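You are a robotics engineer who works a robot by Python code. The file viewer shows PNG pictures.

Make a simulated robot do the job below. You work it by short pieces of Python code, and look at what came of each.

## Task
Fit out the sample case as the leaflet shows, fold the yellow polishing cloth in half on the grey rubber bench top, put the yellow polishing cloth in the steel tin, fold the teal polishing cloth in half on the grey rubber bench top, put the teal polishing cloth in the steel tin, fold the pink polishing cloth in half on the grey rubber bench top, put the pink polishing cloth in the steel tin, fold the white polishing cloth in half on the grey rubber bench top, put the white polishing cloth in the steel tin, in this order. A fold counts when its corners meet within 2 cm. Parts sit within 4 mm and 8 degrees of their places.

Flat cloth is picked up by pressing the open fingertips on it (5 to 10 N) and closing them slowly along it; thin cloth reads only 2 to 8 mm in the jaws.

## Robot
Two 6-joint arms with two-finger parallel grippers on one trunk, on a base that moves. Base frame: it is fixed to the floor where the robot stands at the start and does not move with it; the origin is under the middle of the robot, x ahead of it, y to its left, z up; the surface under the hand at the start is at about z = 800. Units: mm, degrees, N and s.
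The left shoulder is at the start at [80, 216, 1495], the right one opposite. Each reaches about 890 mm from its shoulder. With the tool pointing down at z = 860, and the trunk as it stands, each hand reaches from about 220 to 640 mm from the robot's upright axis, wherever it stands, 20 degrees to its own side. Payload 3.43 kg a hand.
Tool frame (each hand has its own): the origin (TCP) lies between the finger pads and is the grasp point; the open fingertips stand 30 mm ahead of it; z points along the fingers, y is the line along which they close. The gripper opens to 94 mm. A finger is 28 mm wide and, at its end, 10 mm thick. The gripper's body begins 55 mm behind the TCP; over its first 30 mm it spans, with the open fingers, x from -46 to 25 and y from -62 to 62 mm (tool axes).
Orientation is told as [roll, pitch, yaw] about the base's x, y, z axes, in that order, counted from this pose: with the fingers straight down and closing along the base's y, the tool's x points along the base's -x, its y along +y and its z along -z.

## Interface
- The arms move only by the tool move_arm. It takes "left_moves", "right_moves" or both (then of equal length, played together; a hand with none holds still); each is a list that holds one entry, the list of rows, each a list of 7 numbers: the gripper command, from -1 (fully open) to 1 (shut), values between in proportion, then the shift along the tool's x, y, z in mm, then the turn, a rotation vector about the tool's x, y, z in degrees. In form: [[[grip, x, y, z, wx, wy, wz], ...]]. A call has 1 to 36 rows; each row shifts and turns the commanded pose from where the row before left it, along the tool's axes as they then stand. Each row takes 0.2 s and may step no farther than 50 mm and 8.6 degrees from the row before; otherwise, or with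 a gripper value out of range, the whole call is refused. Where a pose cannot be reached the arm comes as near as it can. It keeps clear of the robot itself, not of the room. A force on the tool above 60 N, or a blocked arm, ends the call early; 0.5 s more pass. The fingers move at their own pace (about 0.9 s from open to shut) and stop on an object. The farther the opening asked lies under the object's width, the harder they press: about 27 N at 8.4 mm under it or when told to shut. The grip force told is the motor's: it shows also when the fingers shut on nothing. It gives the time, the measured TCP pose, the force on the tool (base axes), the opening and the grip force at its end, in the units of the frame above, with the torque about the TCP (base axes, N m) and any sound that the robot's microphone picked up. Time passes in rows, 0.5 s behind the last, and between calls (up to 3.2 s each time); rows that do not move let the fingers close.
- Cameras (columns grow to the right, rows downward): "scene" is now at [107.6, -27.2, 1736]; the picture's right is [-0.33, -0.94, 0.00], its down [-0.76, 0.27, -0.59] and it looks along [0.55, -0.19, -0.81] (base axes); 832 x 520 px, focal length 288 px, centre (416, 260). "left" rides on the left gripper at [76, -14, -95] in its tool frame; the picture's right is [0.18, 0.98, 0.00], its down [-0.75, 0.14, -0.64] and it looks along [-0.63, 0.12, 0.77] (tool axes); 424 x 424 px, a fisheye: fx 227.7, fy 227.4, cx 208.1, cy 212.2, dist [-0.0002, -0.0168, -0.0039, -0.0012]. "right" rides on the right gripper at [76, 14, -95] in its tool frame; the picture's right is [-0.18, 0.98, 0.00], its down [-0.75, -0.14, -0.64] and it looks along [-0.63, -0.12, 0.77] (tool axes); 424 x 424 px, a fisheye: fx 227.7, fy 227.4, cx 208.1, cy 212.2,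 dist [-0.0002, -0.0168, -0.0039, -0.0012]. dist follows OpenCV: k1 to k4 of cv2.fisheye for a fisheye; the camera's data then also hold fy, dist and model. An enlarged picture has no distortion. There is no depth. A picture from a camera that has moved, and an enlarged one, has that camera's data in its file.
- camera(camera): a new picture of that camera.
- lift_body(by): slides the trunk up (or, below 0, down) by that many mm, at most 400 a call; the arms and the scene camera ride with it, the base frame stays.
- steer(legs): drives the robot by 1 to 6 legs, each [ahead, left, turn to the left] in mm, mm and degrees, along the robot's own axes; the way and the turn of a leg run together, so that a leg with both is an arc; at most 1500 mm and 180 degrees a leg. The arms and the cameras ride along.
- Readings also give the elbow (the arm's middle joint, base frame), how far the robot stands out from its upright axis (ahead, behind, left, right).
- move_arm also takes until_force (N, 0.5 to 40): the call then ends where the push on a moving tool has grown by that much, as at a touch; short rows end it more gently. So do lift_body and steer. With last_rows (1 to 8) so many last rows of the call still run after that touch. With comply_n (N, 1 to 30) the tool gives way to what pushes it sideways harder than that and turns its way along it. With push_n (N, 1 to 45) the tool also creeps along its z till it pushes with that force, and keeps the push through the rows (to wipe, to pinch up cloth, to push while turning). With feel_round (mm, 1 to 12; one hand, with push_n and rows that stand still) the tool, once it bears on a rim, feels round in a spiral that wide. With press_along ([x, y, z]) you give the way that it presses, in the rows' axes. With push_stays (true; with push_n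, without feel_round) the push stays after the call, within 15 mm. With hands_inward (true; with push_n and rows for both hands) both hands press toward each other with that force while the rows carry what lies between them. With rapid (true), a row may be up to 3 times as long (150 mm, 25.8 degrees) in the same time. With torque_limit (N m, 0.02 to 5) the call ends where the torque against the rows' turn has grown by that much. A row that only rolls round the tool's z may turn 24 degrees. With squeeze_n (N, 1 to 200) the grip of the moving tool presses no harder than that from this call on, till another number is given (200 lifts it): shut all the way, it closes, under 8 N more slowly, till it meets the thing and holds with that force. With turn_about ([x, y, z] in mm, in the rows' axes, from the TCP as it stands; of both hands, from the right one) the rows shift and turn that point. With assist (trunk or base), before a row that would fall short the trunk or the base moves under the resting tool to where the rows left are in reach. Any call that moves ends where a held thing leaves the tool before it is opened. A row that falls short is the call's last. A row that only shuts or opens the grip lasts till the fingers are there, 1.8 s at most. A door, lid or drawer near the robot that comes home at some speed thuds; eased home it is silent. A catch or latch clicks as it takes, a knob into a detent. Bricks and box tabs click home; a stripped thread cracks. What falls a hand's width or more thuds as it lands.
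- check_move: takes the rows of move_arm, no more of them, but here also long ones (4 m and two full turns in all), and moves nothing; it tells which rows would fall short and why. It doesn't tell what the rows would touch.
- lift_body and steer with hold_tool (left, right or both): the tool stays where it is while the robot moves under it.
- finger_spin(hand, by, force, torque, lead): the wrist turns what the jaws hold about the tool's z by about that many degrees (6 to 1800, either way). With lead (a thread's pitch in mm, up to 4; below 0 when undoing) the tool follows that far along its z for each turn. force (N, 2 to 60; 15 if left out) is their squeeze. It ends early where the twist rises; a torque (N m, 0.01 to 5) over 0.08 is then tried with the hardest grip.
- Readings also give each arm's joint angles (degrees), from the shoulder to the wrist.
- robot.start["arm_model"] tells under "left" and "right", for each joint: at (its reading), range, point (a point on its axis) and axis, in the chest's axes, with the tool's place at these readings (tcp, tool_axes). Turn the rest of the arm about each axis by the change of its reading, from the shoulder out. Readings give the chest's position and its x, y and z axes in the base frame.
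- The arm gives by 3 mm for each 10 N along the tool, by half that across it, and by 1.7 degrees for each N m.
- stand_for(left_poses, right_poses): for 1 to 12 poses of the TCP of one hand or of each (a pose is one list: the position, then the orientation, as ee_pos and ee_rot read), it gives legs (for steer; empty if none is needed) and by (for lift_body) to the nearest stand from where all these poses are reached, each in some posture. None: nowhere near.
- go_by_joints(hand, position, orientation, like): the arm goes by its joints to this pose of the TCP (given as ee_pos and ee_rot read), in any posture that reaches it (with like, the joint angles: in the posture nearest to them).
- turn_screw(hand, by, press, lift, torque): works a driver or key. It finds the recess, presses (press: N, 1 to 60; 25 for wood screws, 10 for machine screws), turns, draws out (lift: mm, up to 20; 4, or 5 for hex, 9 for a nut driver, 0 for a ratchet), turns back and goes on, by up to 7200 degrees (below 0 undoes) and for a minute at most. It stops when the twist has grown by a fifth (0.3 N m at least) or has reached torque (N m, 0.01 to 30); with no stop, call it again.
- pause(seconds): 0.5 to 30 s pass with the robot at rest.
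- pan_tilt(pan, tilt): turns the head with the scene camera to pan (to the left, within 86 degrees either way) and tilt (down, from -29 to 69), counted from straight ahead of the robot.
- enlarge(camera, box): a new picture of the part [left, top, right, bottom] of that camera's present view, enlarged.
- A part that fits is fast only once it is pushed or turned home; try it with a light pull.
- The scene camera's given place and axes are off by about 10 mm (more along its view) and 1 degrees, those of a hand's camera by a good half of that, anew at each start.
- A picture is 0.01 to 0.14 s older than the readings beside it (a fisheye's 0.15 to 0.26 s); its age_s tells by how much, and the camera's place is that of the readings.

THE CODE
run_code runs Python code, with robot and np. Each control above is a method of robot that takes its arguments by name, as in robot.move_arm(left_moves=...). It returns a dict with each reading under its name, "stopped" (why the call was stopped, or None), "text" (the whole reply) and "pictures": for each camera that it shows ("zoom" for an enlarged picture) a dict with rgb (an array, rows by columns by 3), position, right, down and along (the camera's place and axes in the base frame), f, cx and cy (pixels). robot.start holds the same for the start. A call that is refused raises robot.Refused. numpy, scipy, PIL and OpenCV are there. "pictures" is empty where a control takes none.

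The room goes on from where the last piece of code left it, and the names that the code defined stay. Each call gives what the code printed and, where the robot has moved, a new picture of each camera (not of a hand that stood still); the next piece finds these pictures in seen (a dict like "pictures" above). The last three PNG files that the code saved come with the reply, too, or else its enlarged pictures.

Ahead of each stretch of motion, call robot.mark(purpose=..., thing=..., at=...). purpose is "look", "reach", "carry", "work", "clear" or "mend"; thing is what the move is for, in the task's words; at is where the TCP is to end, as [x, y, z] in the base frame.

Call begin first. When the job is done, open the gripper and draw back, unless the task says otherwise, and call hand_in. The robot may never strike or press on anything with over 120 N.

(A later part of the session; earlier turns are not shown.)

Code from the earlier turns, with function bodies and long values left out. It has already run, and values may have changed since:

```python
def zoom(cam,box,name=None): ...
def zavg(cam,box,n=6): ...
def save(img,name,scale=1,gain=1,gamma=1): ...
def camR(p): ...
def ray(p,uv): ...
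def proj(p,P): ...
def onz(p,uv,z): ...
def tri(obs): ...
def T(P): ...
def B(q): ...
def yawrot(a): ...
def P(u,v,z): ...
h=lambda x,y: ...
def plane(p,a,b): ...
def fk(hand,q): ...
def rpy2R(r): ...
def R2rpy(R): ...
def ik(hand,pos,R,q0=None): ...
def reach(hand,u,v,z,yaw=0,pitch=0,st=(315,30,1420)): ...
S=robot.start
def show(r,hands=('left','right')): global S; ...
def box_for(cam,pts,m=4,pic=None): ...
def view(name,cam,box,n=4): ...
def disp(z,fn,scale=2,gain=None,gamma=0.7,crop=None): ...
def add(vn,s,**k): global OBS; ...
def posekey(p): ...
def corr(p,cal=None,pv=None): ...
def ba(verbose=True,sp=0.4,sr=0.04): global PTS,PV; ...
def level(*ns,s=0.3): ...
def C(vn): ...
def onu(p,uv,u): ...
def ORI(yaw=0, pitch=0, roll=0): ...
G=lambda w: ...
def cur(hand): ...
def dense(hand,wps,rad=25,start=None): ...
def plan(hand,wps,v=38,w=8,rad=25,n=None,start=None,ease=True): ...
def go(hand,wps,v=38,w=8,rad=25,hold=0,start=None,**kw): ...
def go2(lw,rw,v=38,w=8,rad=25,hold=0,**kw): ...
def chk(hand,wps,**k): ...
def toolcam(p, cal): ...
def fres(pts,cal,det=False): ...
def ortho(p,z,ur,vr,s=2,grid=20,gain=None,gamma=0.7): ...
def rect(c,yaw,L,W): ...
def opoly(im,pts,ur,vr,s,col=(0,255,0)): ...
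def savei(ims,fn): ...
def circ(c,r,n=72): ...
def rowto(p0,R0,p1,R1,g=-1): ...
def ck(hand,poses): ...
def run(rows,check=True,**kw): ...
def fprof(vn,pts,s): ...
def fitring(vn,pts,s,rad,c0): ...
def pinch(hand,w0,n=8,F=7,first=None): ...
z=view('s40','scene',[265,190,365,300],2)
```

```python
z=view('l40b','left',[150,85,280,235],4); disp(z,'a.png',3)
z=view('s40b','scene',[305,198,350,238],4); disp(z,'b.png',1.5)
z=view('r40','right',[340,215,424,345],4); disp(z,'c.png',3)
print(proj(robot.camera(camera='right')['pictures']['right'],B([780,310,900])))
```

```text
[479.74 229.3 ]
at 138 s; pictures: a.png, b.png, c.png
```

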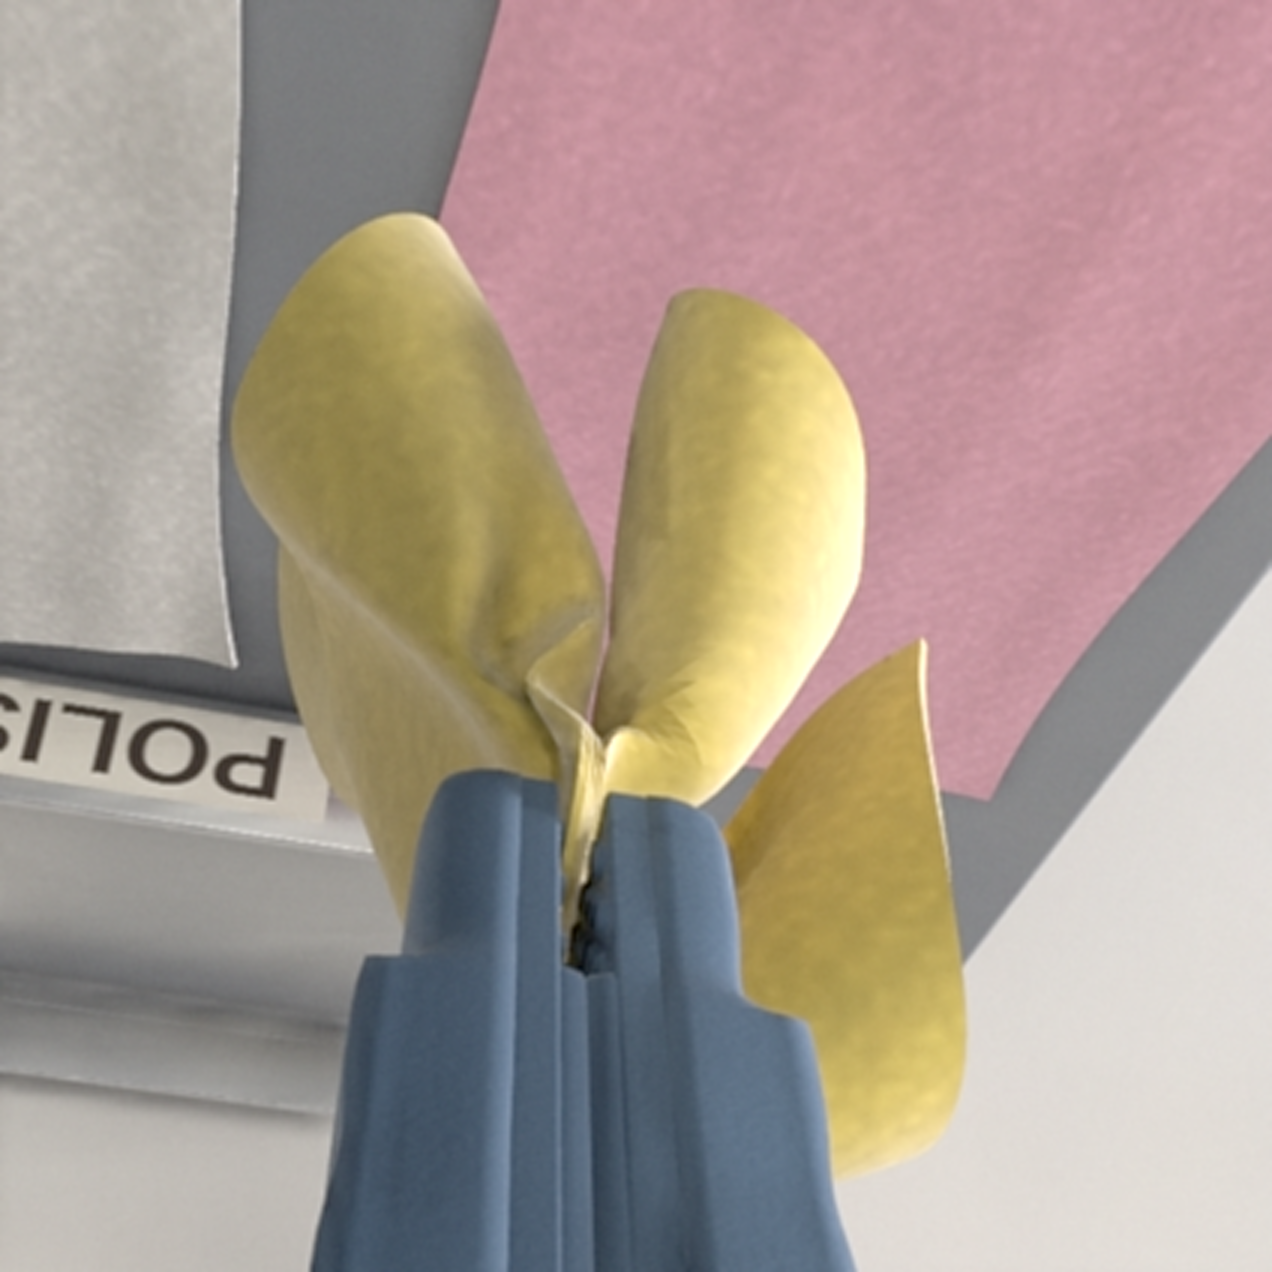

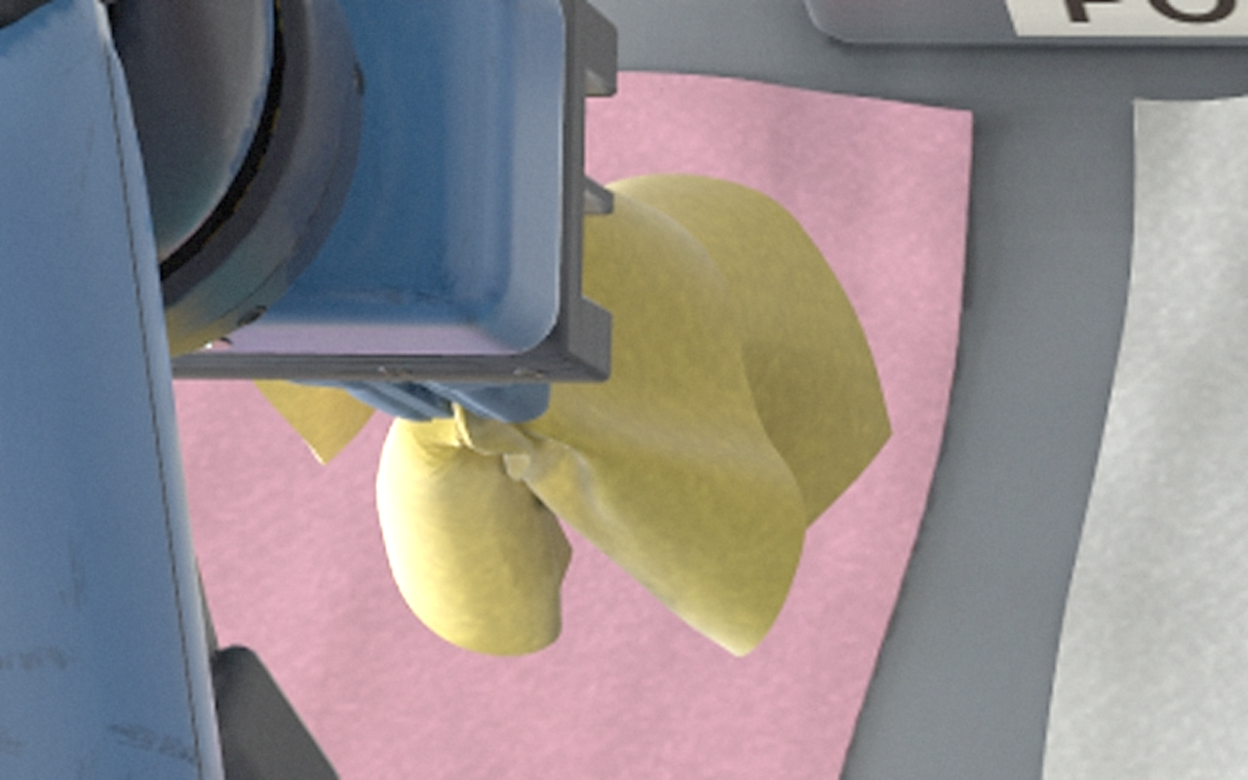

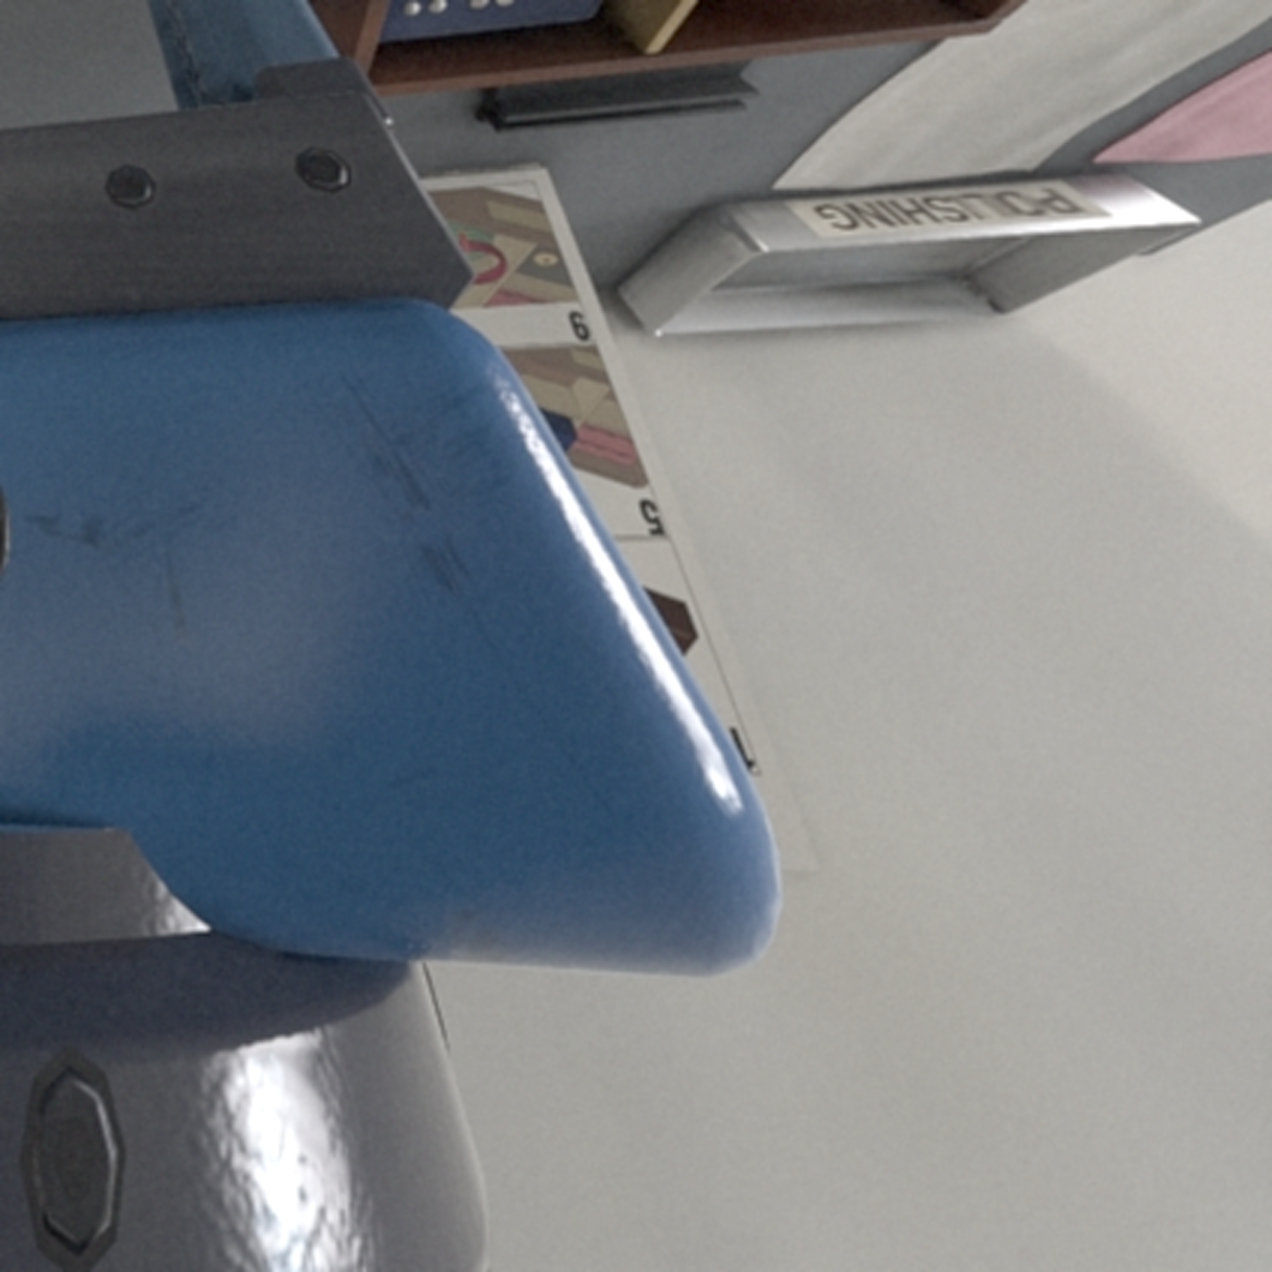

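```python
a,b=C('l40b'),C('s40b'); p=T(S['left_ee_pos']); tip=T(S['left_ee_pos']+cur('left')[1]@[0,0,30]); print('tip',tip)
for n,(x,y) in dict(lobeR=((415,215),(742,655)),lobeL=((690,290),(520,655)),lobeL2=((675,295),(570,550)),cornL=((922,640),(323,463)),pleat=((530,680),(505,462))).items():
    X,e=tri([(a,np.array(x)/3),(b,np.array(y)/1.5)]); print(n,T(X)-tip,e[0])
for z_ in (880,900,920): print(T(onz(b,(890/1.5,435/1.5),z_))-tip)
savei([ortho(C('s16f'),837,(920,1110),(70,340),4,10)],'a.png')
```

```text
tip [773.13 309.05 952.99]
lobeR [ -7.7  -21.57 -77.4 ] 0.46597847852710605
lobeL [-22.99   4.77 -54.38] 0.1781586644798815
lobeL2 [ 16.25  11.69 -94.44] 5.817373690272598
cornL [  5.99  37.35 -45.28] 0.16757757481677377
pleat [-17.56  -5.2  -10.94] 0.5447962570284893
[ 31.16 -41.44 -72.99]
[ 17.31 -47.76 -52.99]
[  3.47 -54.07 -32.99]
at 138 s; pictures: a.png
```

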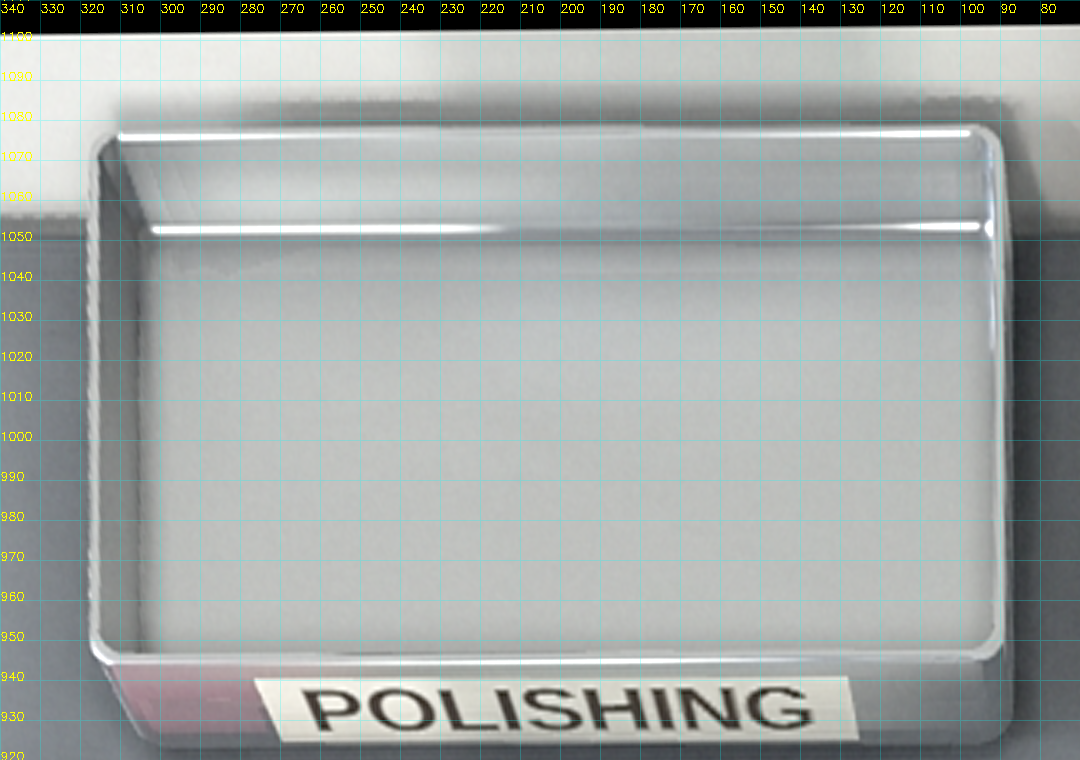

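```python
robot.mark(purpose='mend',thing='yellow polishing cloth: lay it flat again on the bench',at=P(590,358,845))
r=go('left',[([650,358,945],),([632,358,915],),([622,358,892],)],v=16,rad=15,hold=2)
z=view('l41','left',[100,60,330,260],2); disp(z,'a.png',2)
z=view('s41','scene',[270,240,350,310],2); disp(z,'b.png',1.5)
```

```text
t 141.0 stopped None
left T [620.95 357.86 892.1 ] rot [  0.3 -24.8  -0.2] F [ 0.35 -0.09  1.3 ] tq [-0.05, 0.08, 0.01] w 2.5 gf 27.2 q [21.1, -8.1, 0.0, 112.3, 9.0, -81.1, -21.7]
chest [ 178.04   26.6  1399.9 ] base [176.1, -35.9, -19.0]
left_mean force [0.22, -0.48, 0.95]
right_mean force [-0.43, -1.75, -0.52]
left joints allow a turn about the tool's z of [150.0, -190.0]
at 141 s; pictures: scene, left, a.png, b.png
```

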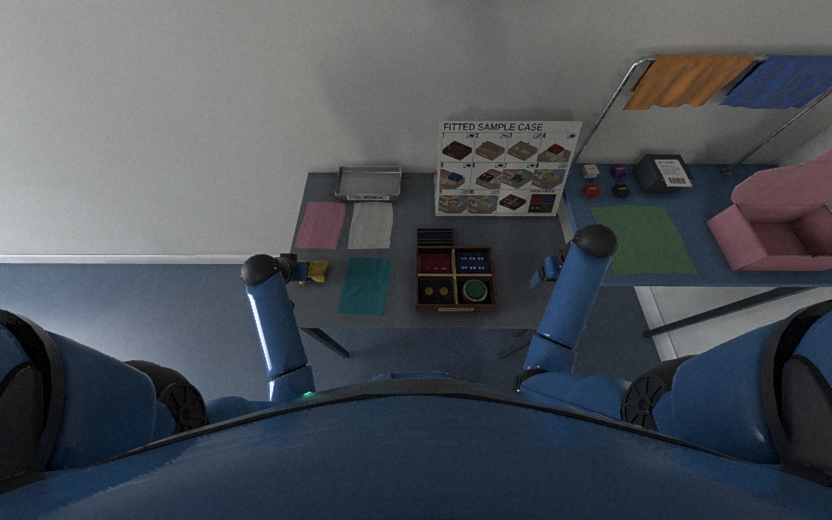

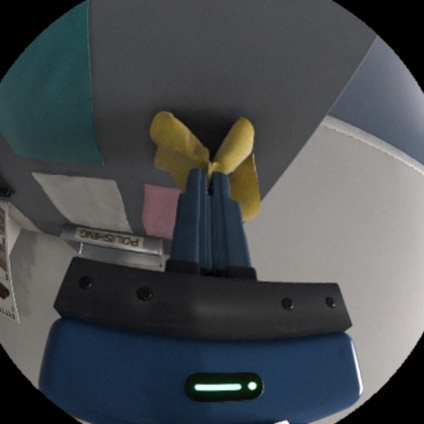

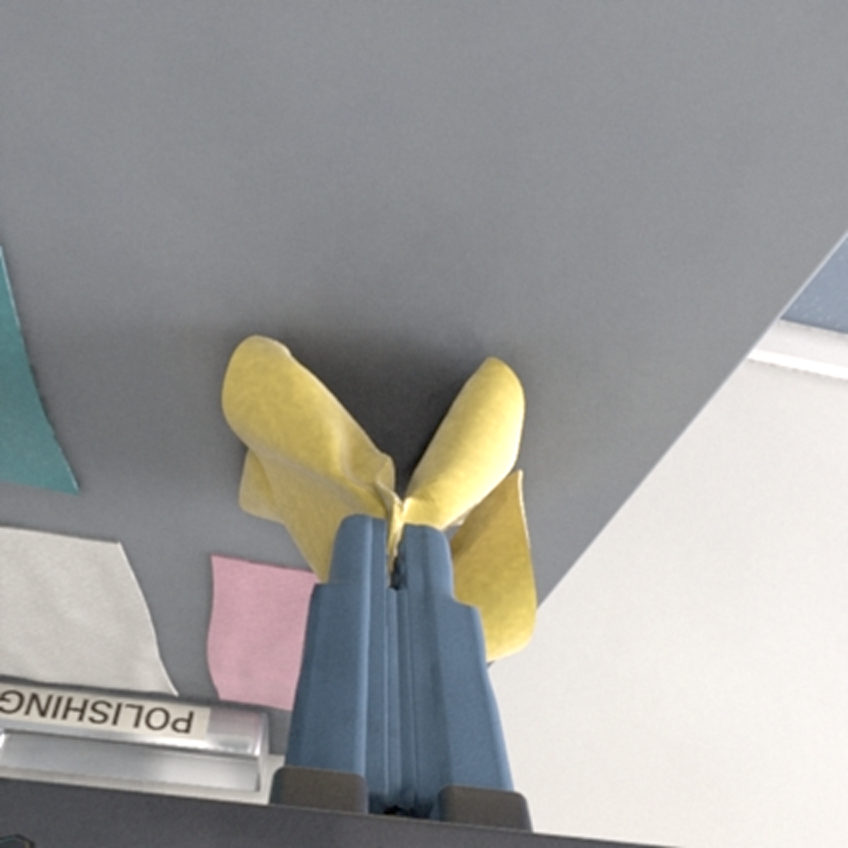

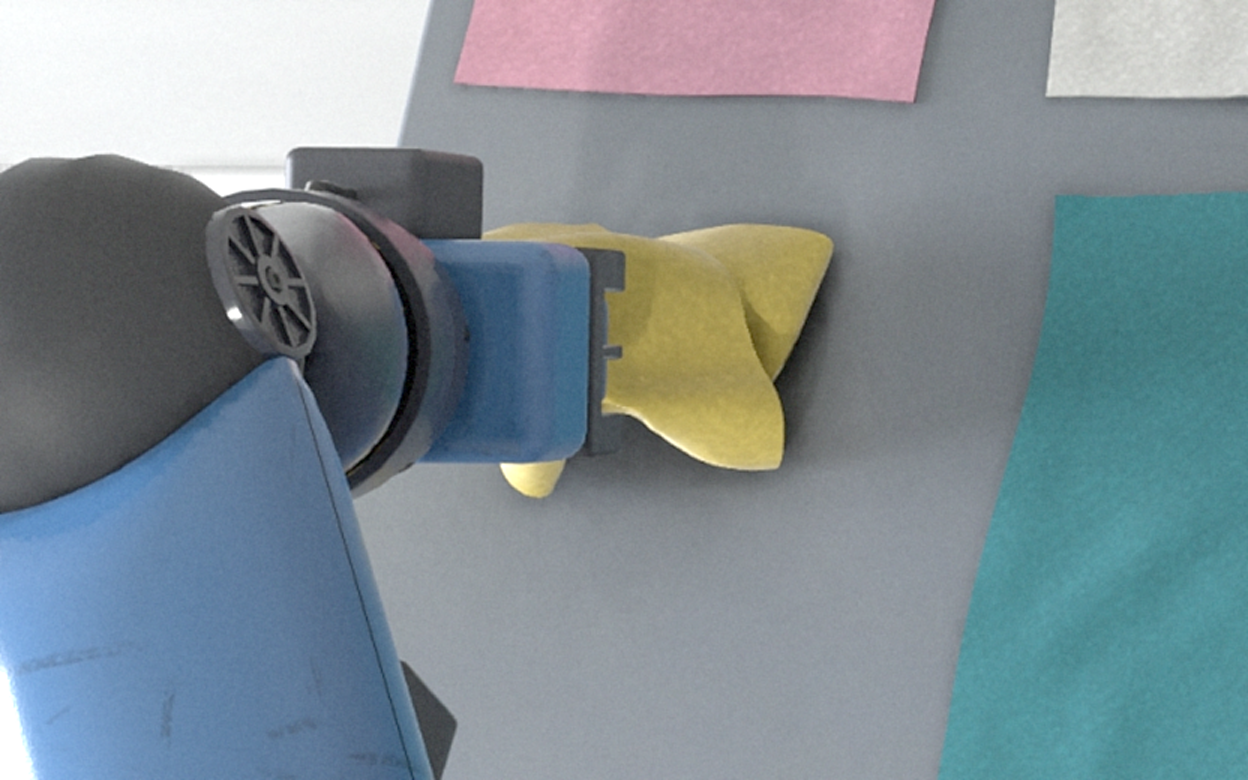

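```python
r=go('left',[([612,358,865],ORI(0,-18)),([606,358,846],ORI(0,-10))],v=7,rad=10,hold=2)
z=view('l42','left',[80,60,350,270],2); disp(z,'a.png',2)
z=view('s42','scene',[270,240,350,310],2); disp(z,'b.png',1.5)
```

```text
t 143.1 stopped None
left T [606.31 357.74 846.9 ] rot [  0.1 -10.   -0.2] F [ 0.09 -1.14  0.6 ] tq [0.21, -0.24, 0.03] w 2.5 gf 26.7 q [18.9, -3.2, 0.0, 102.2, 3.3, -89.5, -19.8]
chest [ 178.04   26.6  1399.9 ] base [176.1, -35.9, -19.0]
left_mean force [-0.14, -1.21, 0.51]
right_mean force [-0.4, -1.75, -0.5]
left joints allow a turn about the tool's z of [150.0, -190.0]
at 143 s; pictures: scene, left, a.png, b.png
```

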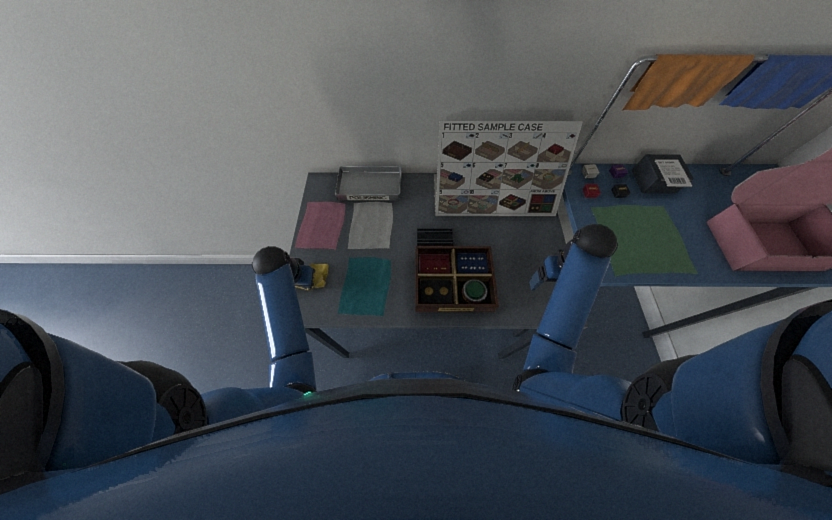

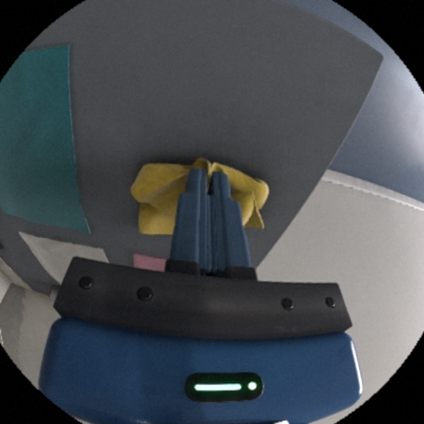

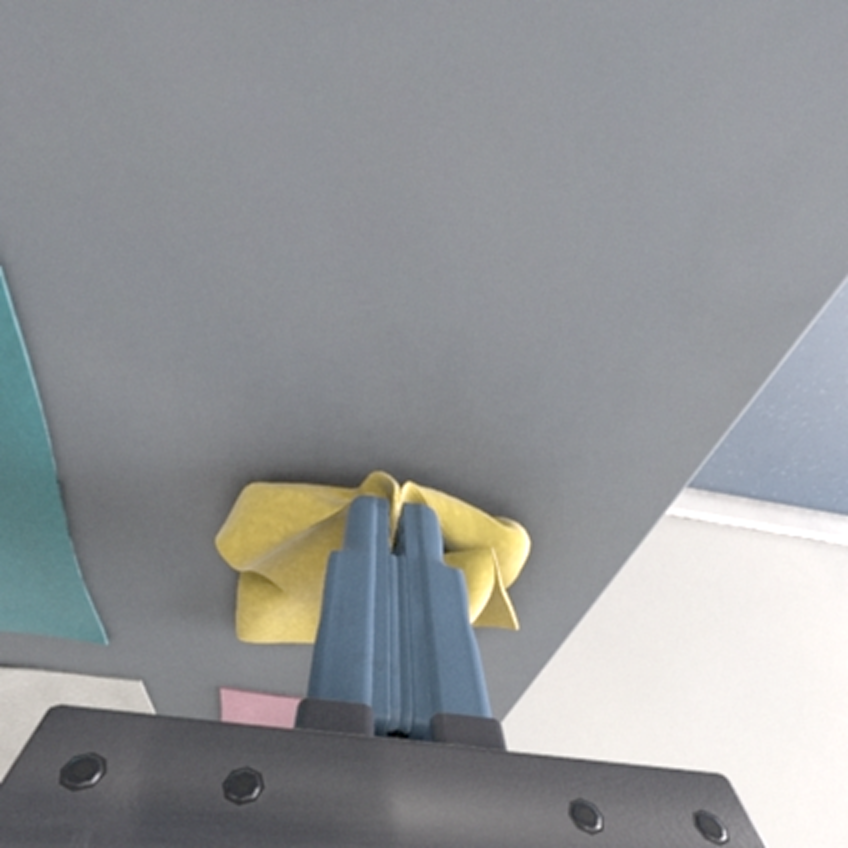

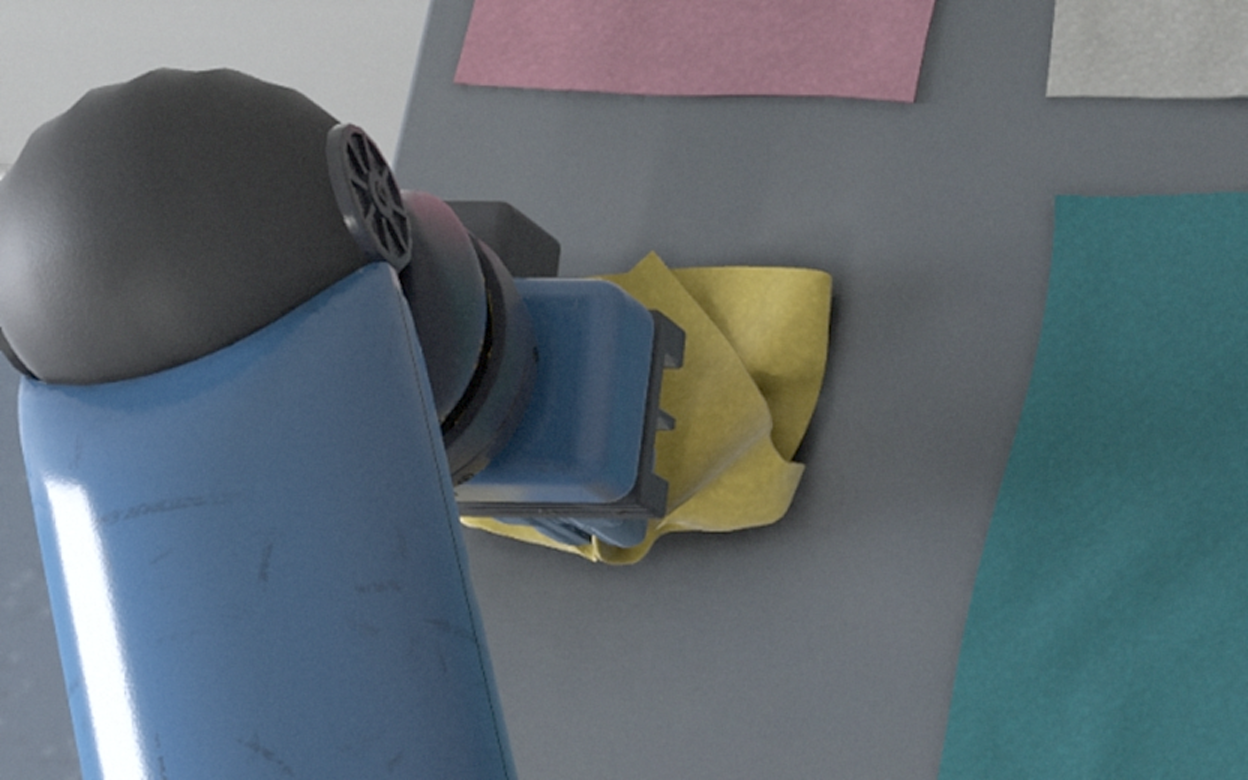

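```python
r=go('left',[([608,358,835],ORI(0,0))],v=7)
rows=[[1,0,0,0,0,0,0]]+[[G(8*(i+1)),0,0,0,0,0,0] for i in range(8)]
r=run({'left':rows},push_n=3)
r=go('left',[([608,358,860],),([590,365,925],ORI(0,-8))],v=25,hold=3)
z=view('l43','left',[80,60,350,270],2); disp(z,'a.png',2)
z=view('s43','scene',[270,240,350,310],2); disp(z,'b.png',1.5)
savei([ortho(C('s43'),805,(560,720),(270,450),4,10),ortho(C('l43'),805,(560,720),(270,450),4,10)],'c.png')
```

```text
t 144.2 stopped None
left T [607.79 358.07 836.7 ] rot [0.  0.2 0.2] F [ 2.36 -0.63  4.6 ] tq [0.07, 0.38, 0.08] w 2.5 gf 27.5 q [17.0, 2.5, 0.0, 94.5, -0.1, -97.2, -17.7]
chest [ 177.39   26.04 1400.  ] base [176.1, -36.0, -19.0]
left joints allow a turn about the tool's z of [150.0, -190.0]
t 147.2 stopped None
left T [608.33 358.05 833.9 ] rot [0.  0.  0.1] F [ 1.11 -2.47  2.1 ] tq [0.1, 0.13, -0.15] w 63.9 gf 0.1 q [17.0, 2.5, 0.0, 94.0, 0.0, -96.5, -17.8]
chest [ 177.71   26.05 1399.9 ] base [176.1, -35.9, -19.0]
left_mean force [1.21, -1.56, 2.07]
right_mean force [-0.34, -1.87, -0.43]
left joints allow a turn about the tool's z of [150.0, -190.0]
t 148.8 stopped None
left T [589.93 365.62 923.6 ] rot [ 0.2 -7.8  0.1] F [ 1.96 -0.99 -0.7 ] tq [0.19, 0.18, 0.04] w 64.3 gf 0.0 q [20.5, -2.0, 0.0, 115.1, 2.8, -105.7, -20.5]
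chest [ 178.13   26.63 1399.9 ] base [176.2, -35.9, -19.0]
left_mean force [1.65, -1.17, -0.45]
right_mean force [-0.53, -1.86, -0.45]
left joints allow a turn about the tool's z of [150.0, -190.0]
at 149 s; pictures: scene, left, a.png, b.png, c.png
```

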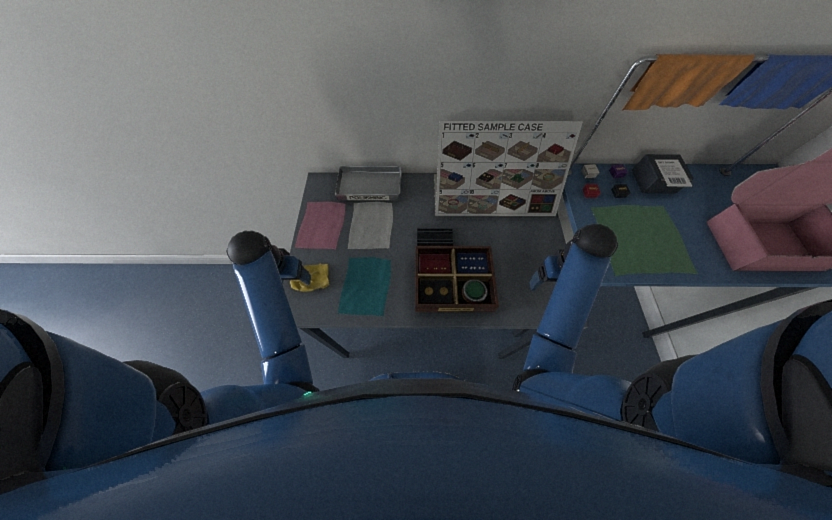

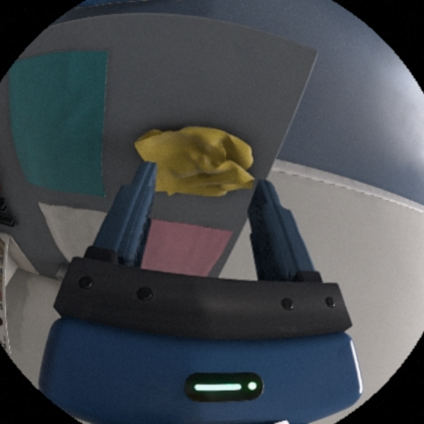

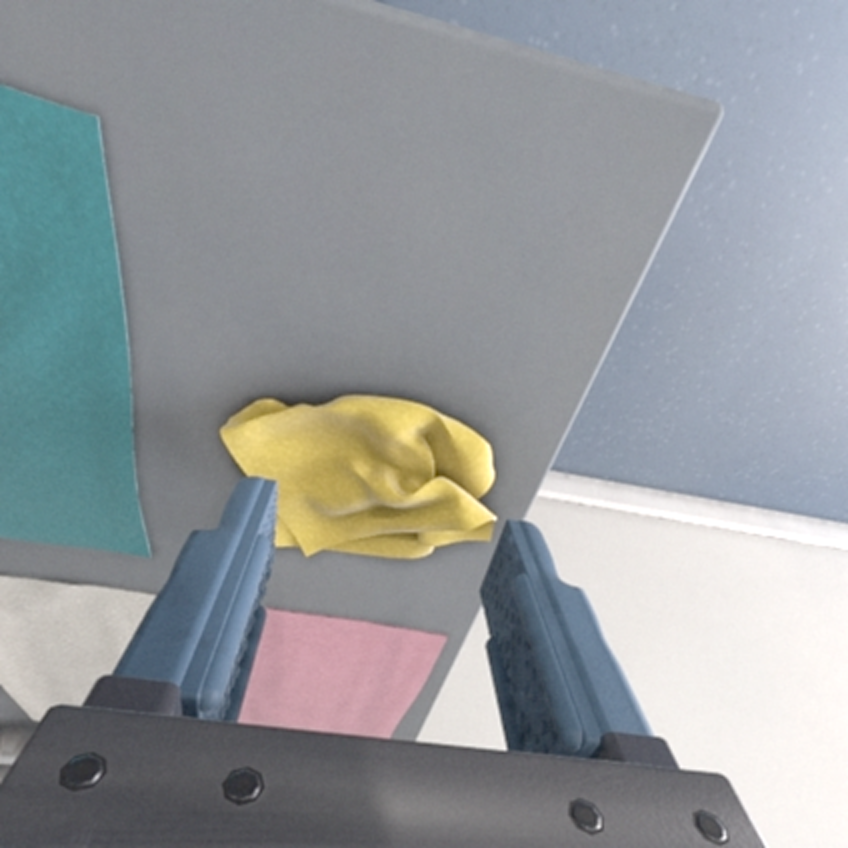

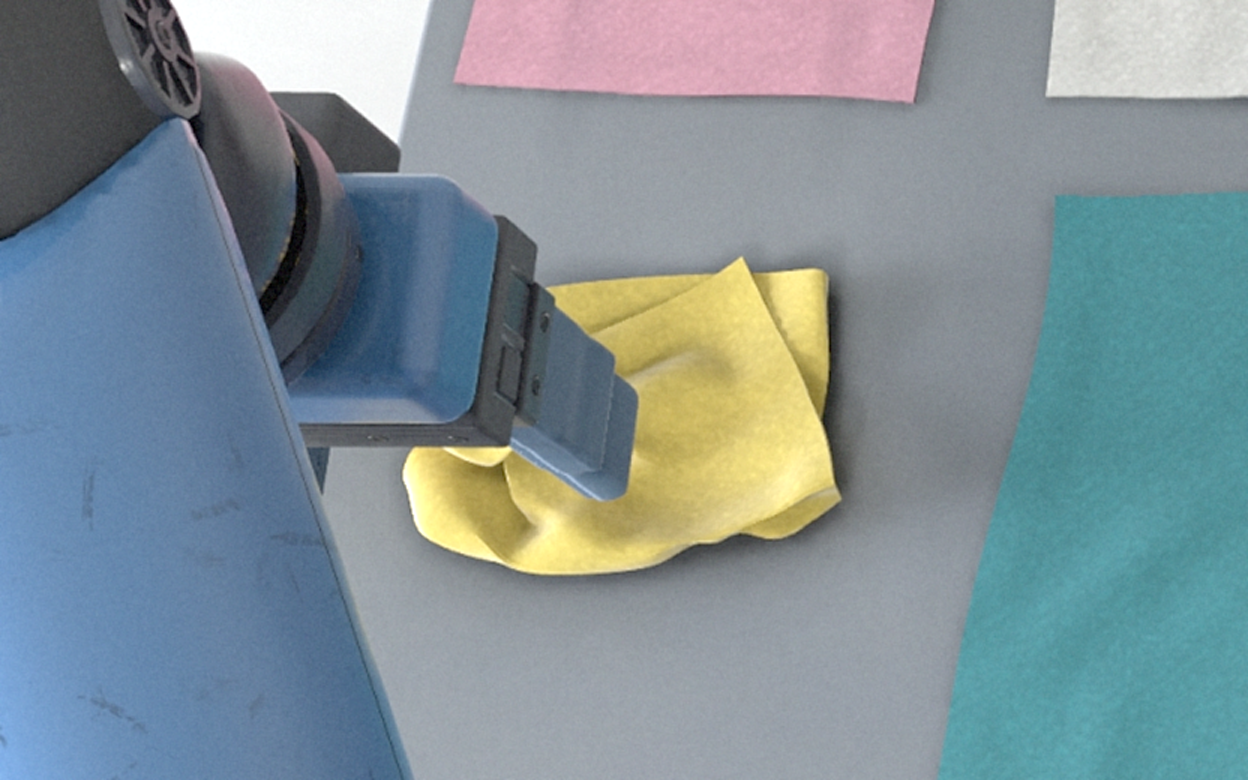

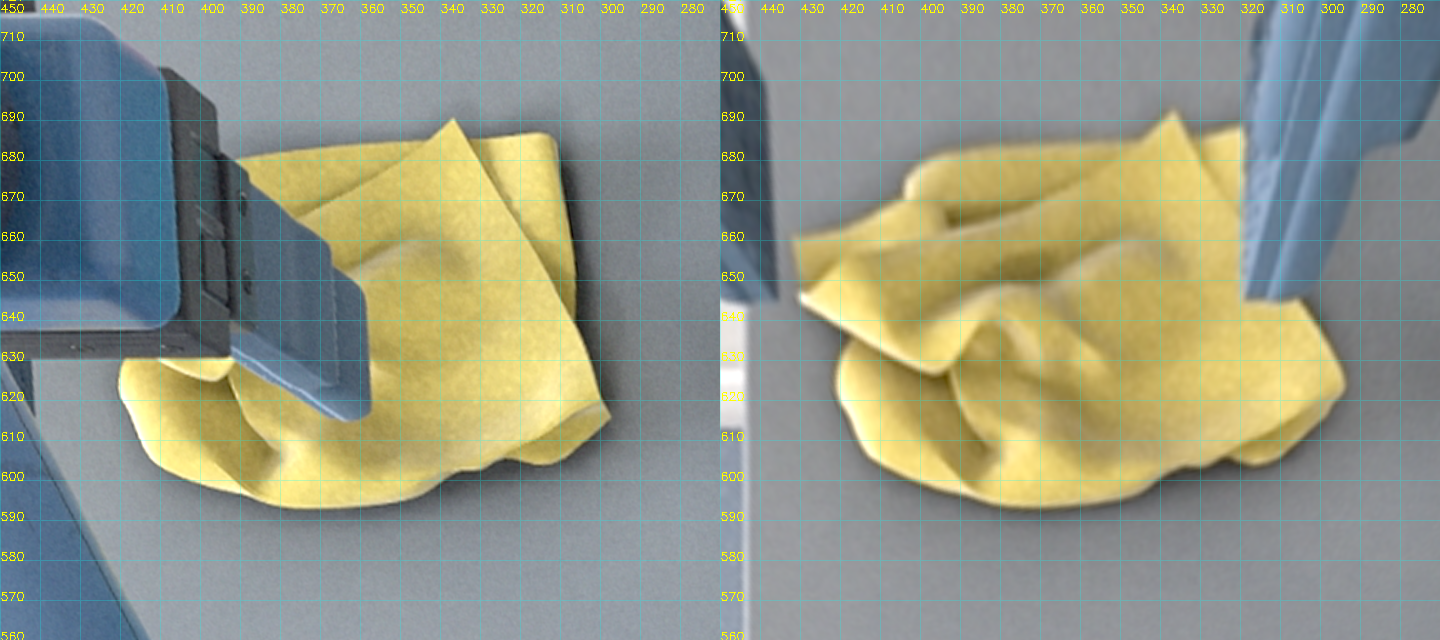

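```python
z=view('l43b','left',[130,115,265,205],6); disp(z,'a.png',3.4,gamma=1.3)
z=view('s43b','scene',[286,258,334,296],6); disp(z,'b.png',1.8,gamma=1.2)
```

```text
at 149 s; pictures: a.png, b.png
```

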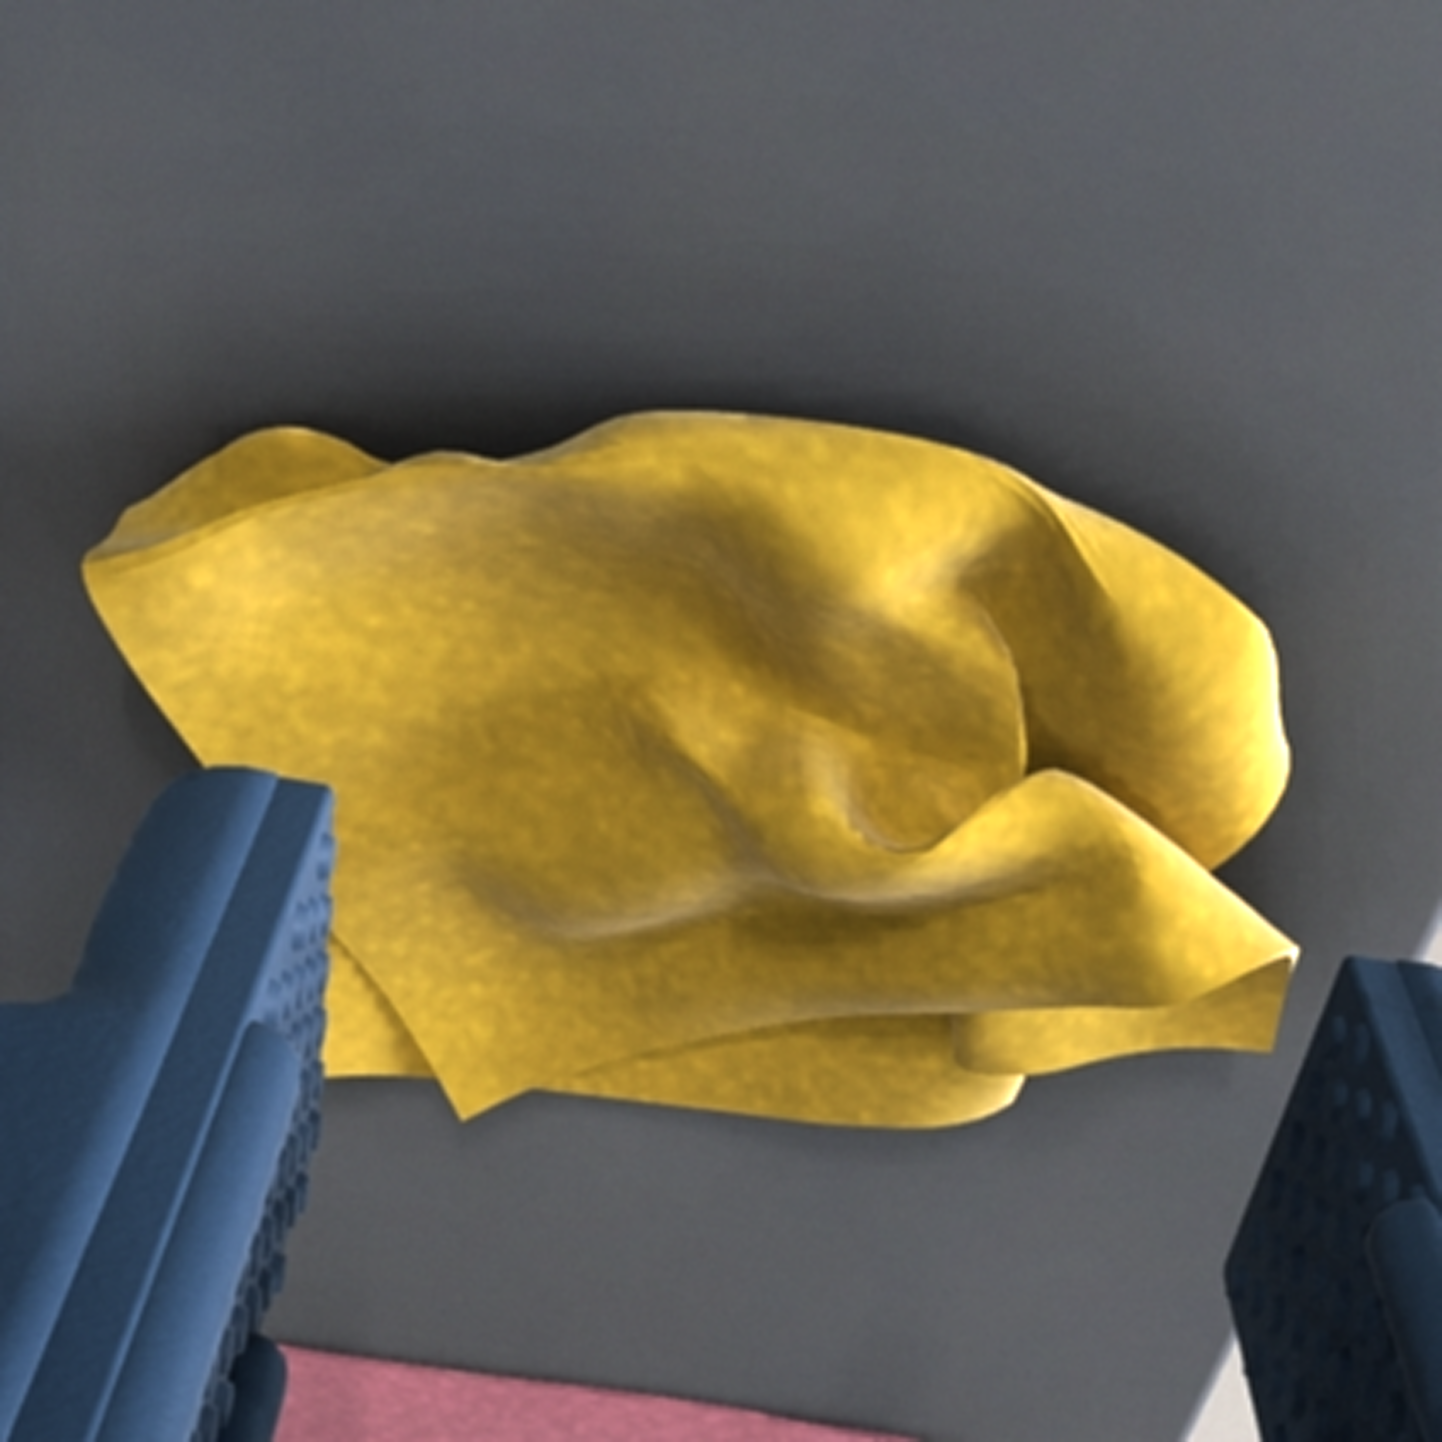

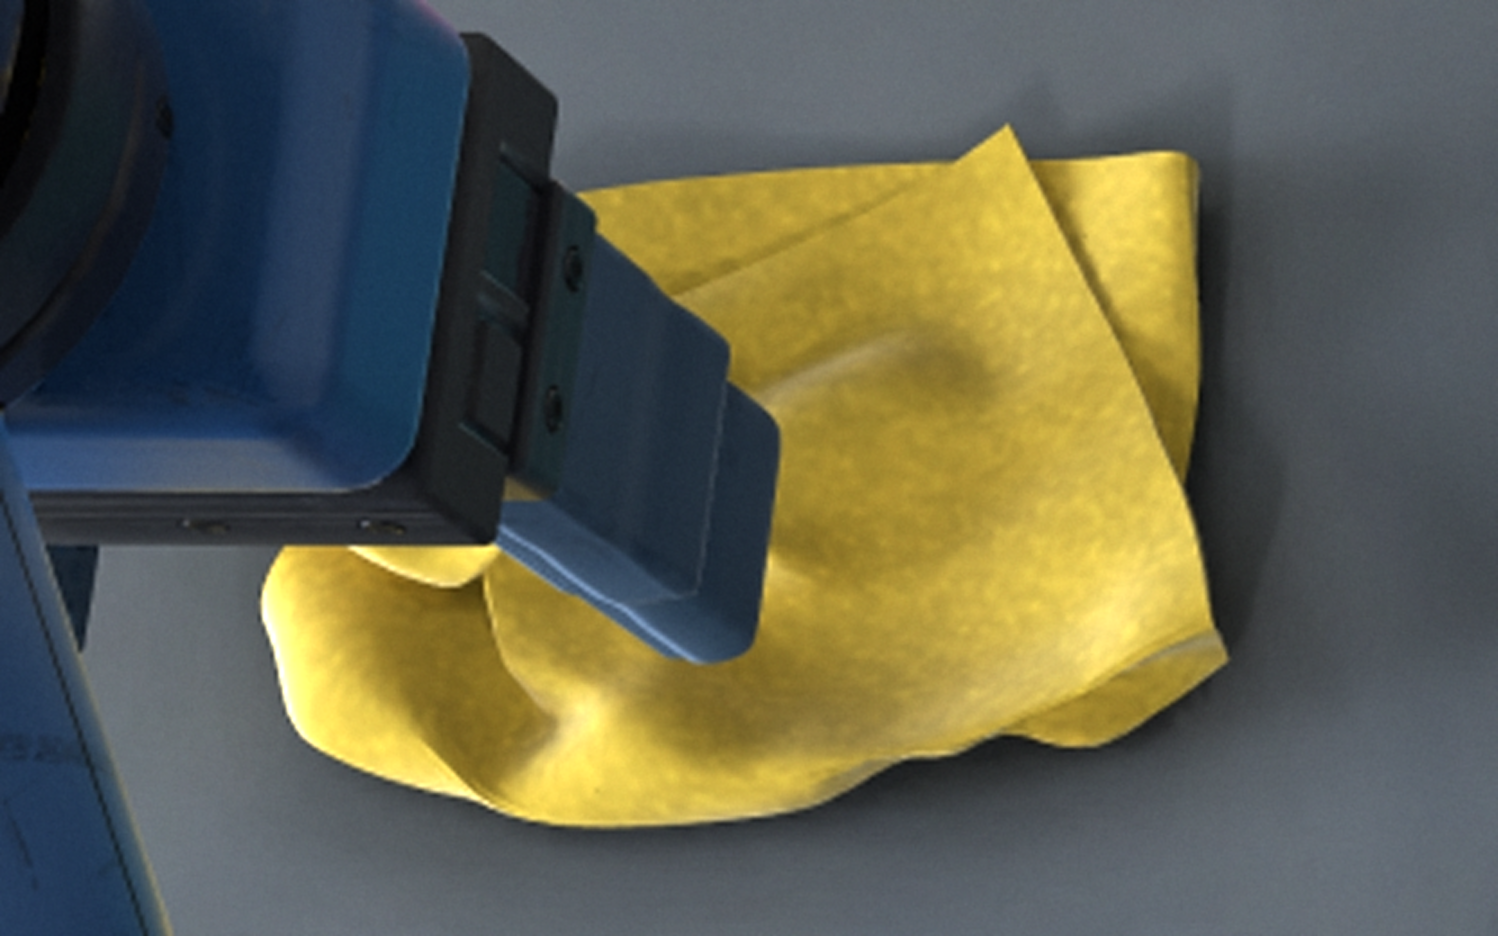

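```python
a,b=C('l43b'),C('s43b')
X,e=tri([(a,np.array((465,1120))/3.4),(b,np.array((1008,124))/1.8)]); print('A',T(X),e)
for q in [(700,1038),(750,1027),(800,1018),(850,1012),(900,1009)]:
    X,e=tri([(a,np.array(q)/3.4),(b,np.array((680,295))/1.8)]); print(q,T(X),round(e[0],2))
for q in [(1050,770),(1020,760)]:
    X,e=tri([(a,np.array(q)/3.4),(b,np.array((460,585))/1.8)]); print(q,T(X),round(e[0],2))
for z_ in (808,815):
    print(z_,[T(onz(a,np.array(q)/3.4,z_))[:2] for q in [(800,1018),(950,1008),(1160,1005),(1295,950),(1273,1050),(900,860)]])
```

```text
A [690.1  336.62 806.23] [0.33526701981136825, 0.3352670198112436]
(700, 1038) [652.83 363.35 829.31] 1.86
(750, 1027) [658.65 368.71 818.38] 0.92
(800, 1018) [664.91 374.56 806.76] 0.23
(850, 1012) [671.51 380.87 794.73] 1.65
(900, 1009) [678.32 387.6  782.56] 3.39
(1050, 770) [623.34 393.76 809.89] 0.37
(1020, 760) [619.66 389.88 816.44] 0.82
808 [array([664.08, 374.58]), array([658.98, 391.49]), array([653.54, 415.33]), array([642.62, 427.93]), array([657.46, 430.47]), array([639.5 , 381.34])]
815 [array([658.16, 373.73]), array([653.24, 390.04]), array([647.99, 413.04]), array([637.46, 425.19]), array([651.78, 427.64]), array([634.45, 380.25])]
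at 149 s; pictures: none, as the robot has not moved
```

```python
robot.mark(purpose='mend',thing='yellow polishing cloth: hang it out by its edge and refold it',at=P(638.8,384,834))
r=go('left',[([638.8,384,872],ORI(-74),G(32)),([638.8,384,842],)],v=25,rad=10)
r=pinch('left',32,n=6)
z=view('l44','left',[100,60,330,260],2); disp(z,'a.png',2)
if r['left_gripper_width']>1.0:
    r=go('left',[([642,384,880],),([690,362,965],ORI(-88,0,12)),([705,358,1003],ORI(-90,0,18))],v=20,rad=25,hold=3)
    z=view('l45','left',[80,30,350,280],2); disp(z,'b.png',2)
    z=view('s45','scene',[255,195,355,305],2); disp(z,'c.png',1.5)
```

```text
t 151.6 stopped None
left T [638.88 383.75 841.6 ] rot [ -0.1  -0.4 -74.1] F [ 1.01 -1.02  0.1 ] tq [0.15, -0.06, 0.08] w 32.3 gf 0.0 q [19.3, 8.4, 0.0, 88.2, 0.4, -96.7, -94.3]
chest [ 178.29   26.79 1399.9 ] base [176.1, -35.9, -19.0]
left joints allow a turn about the tool's z of [70.0, -260.0]
t 159.3 stopped None
left T [639.67 383.62 834.1 ] rot [  0.2  -0.4 -74.1] F [ 1.97 -0.14  7.1 ] tq [0.19, 0.04, 0.08] w 6.3 gf 4.0 q [19.3, 8.5, 0.0, 86.7, 0.4, -95.0, -94.3]
chest [ 177.49   26.08 1399.9 ] base [176.1, -35.9, -19.0]
left_mean force [1.91, -0.73, 6.38]
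right_mean force [-0.54, -1.84, -0.47]
left joints allow a turn about the tool's z of [70.0, -260.0]
t 162.2 stopped None
left T [ 704.66  357.68 1000.  ] rot [ 17.8   0.  -89.7] F [ 0.79 -0.14 -2.5 ] tq [0.14, 0.05, 0.03] w 3.5 gf 26.6 q [15.4, 12.8, 0.0, 109.9, 5.0, -105.5, -104.0]
chest [ 178.23   26.67 1399.9 ] base [176.1, -35.9, -19.0]
left_mean force [0.81, -0.29, -2.36]
right_mean force [-0.66, -1.58, -0.18]
left joints allow a turn about the tool's z of [60.0, -270.0]
at 163 s; pictures: scene, left, a.png, b.png, c.png
```

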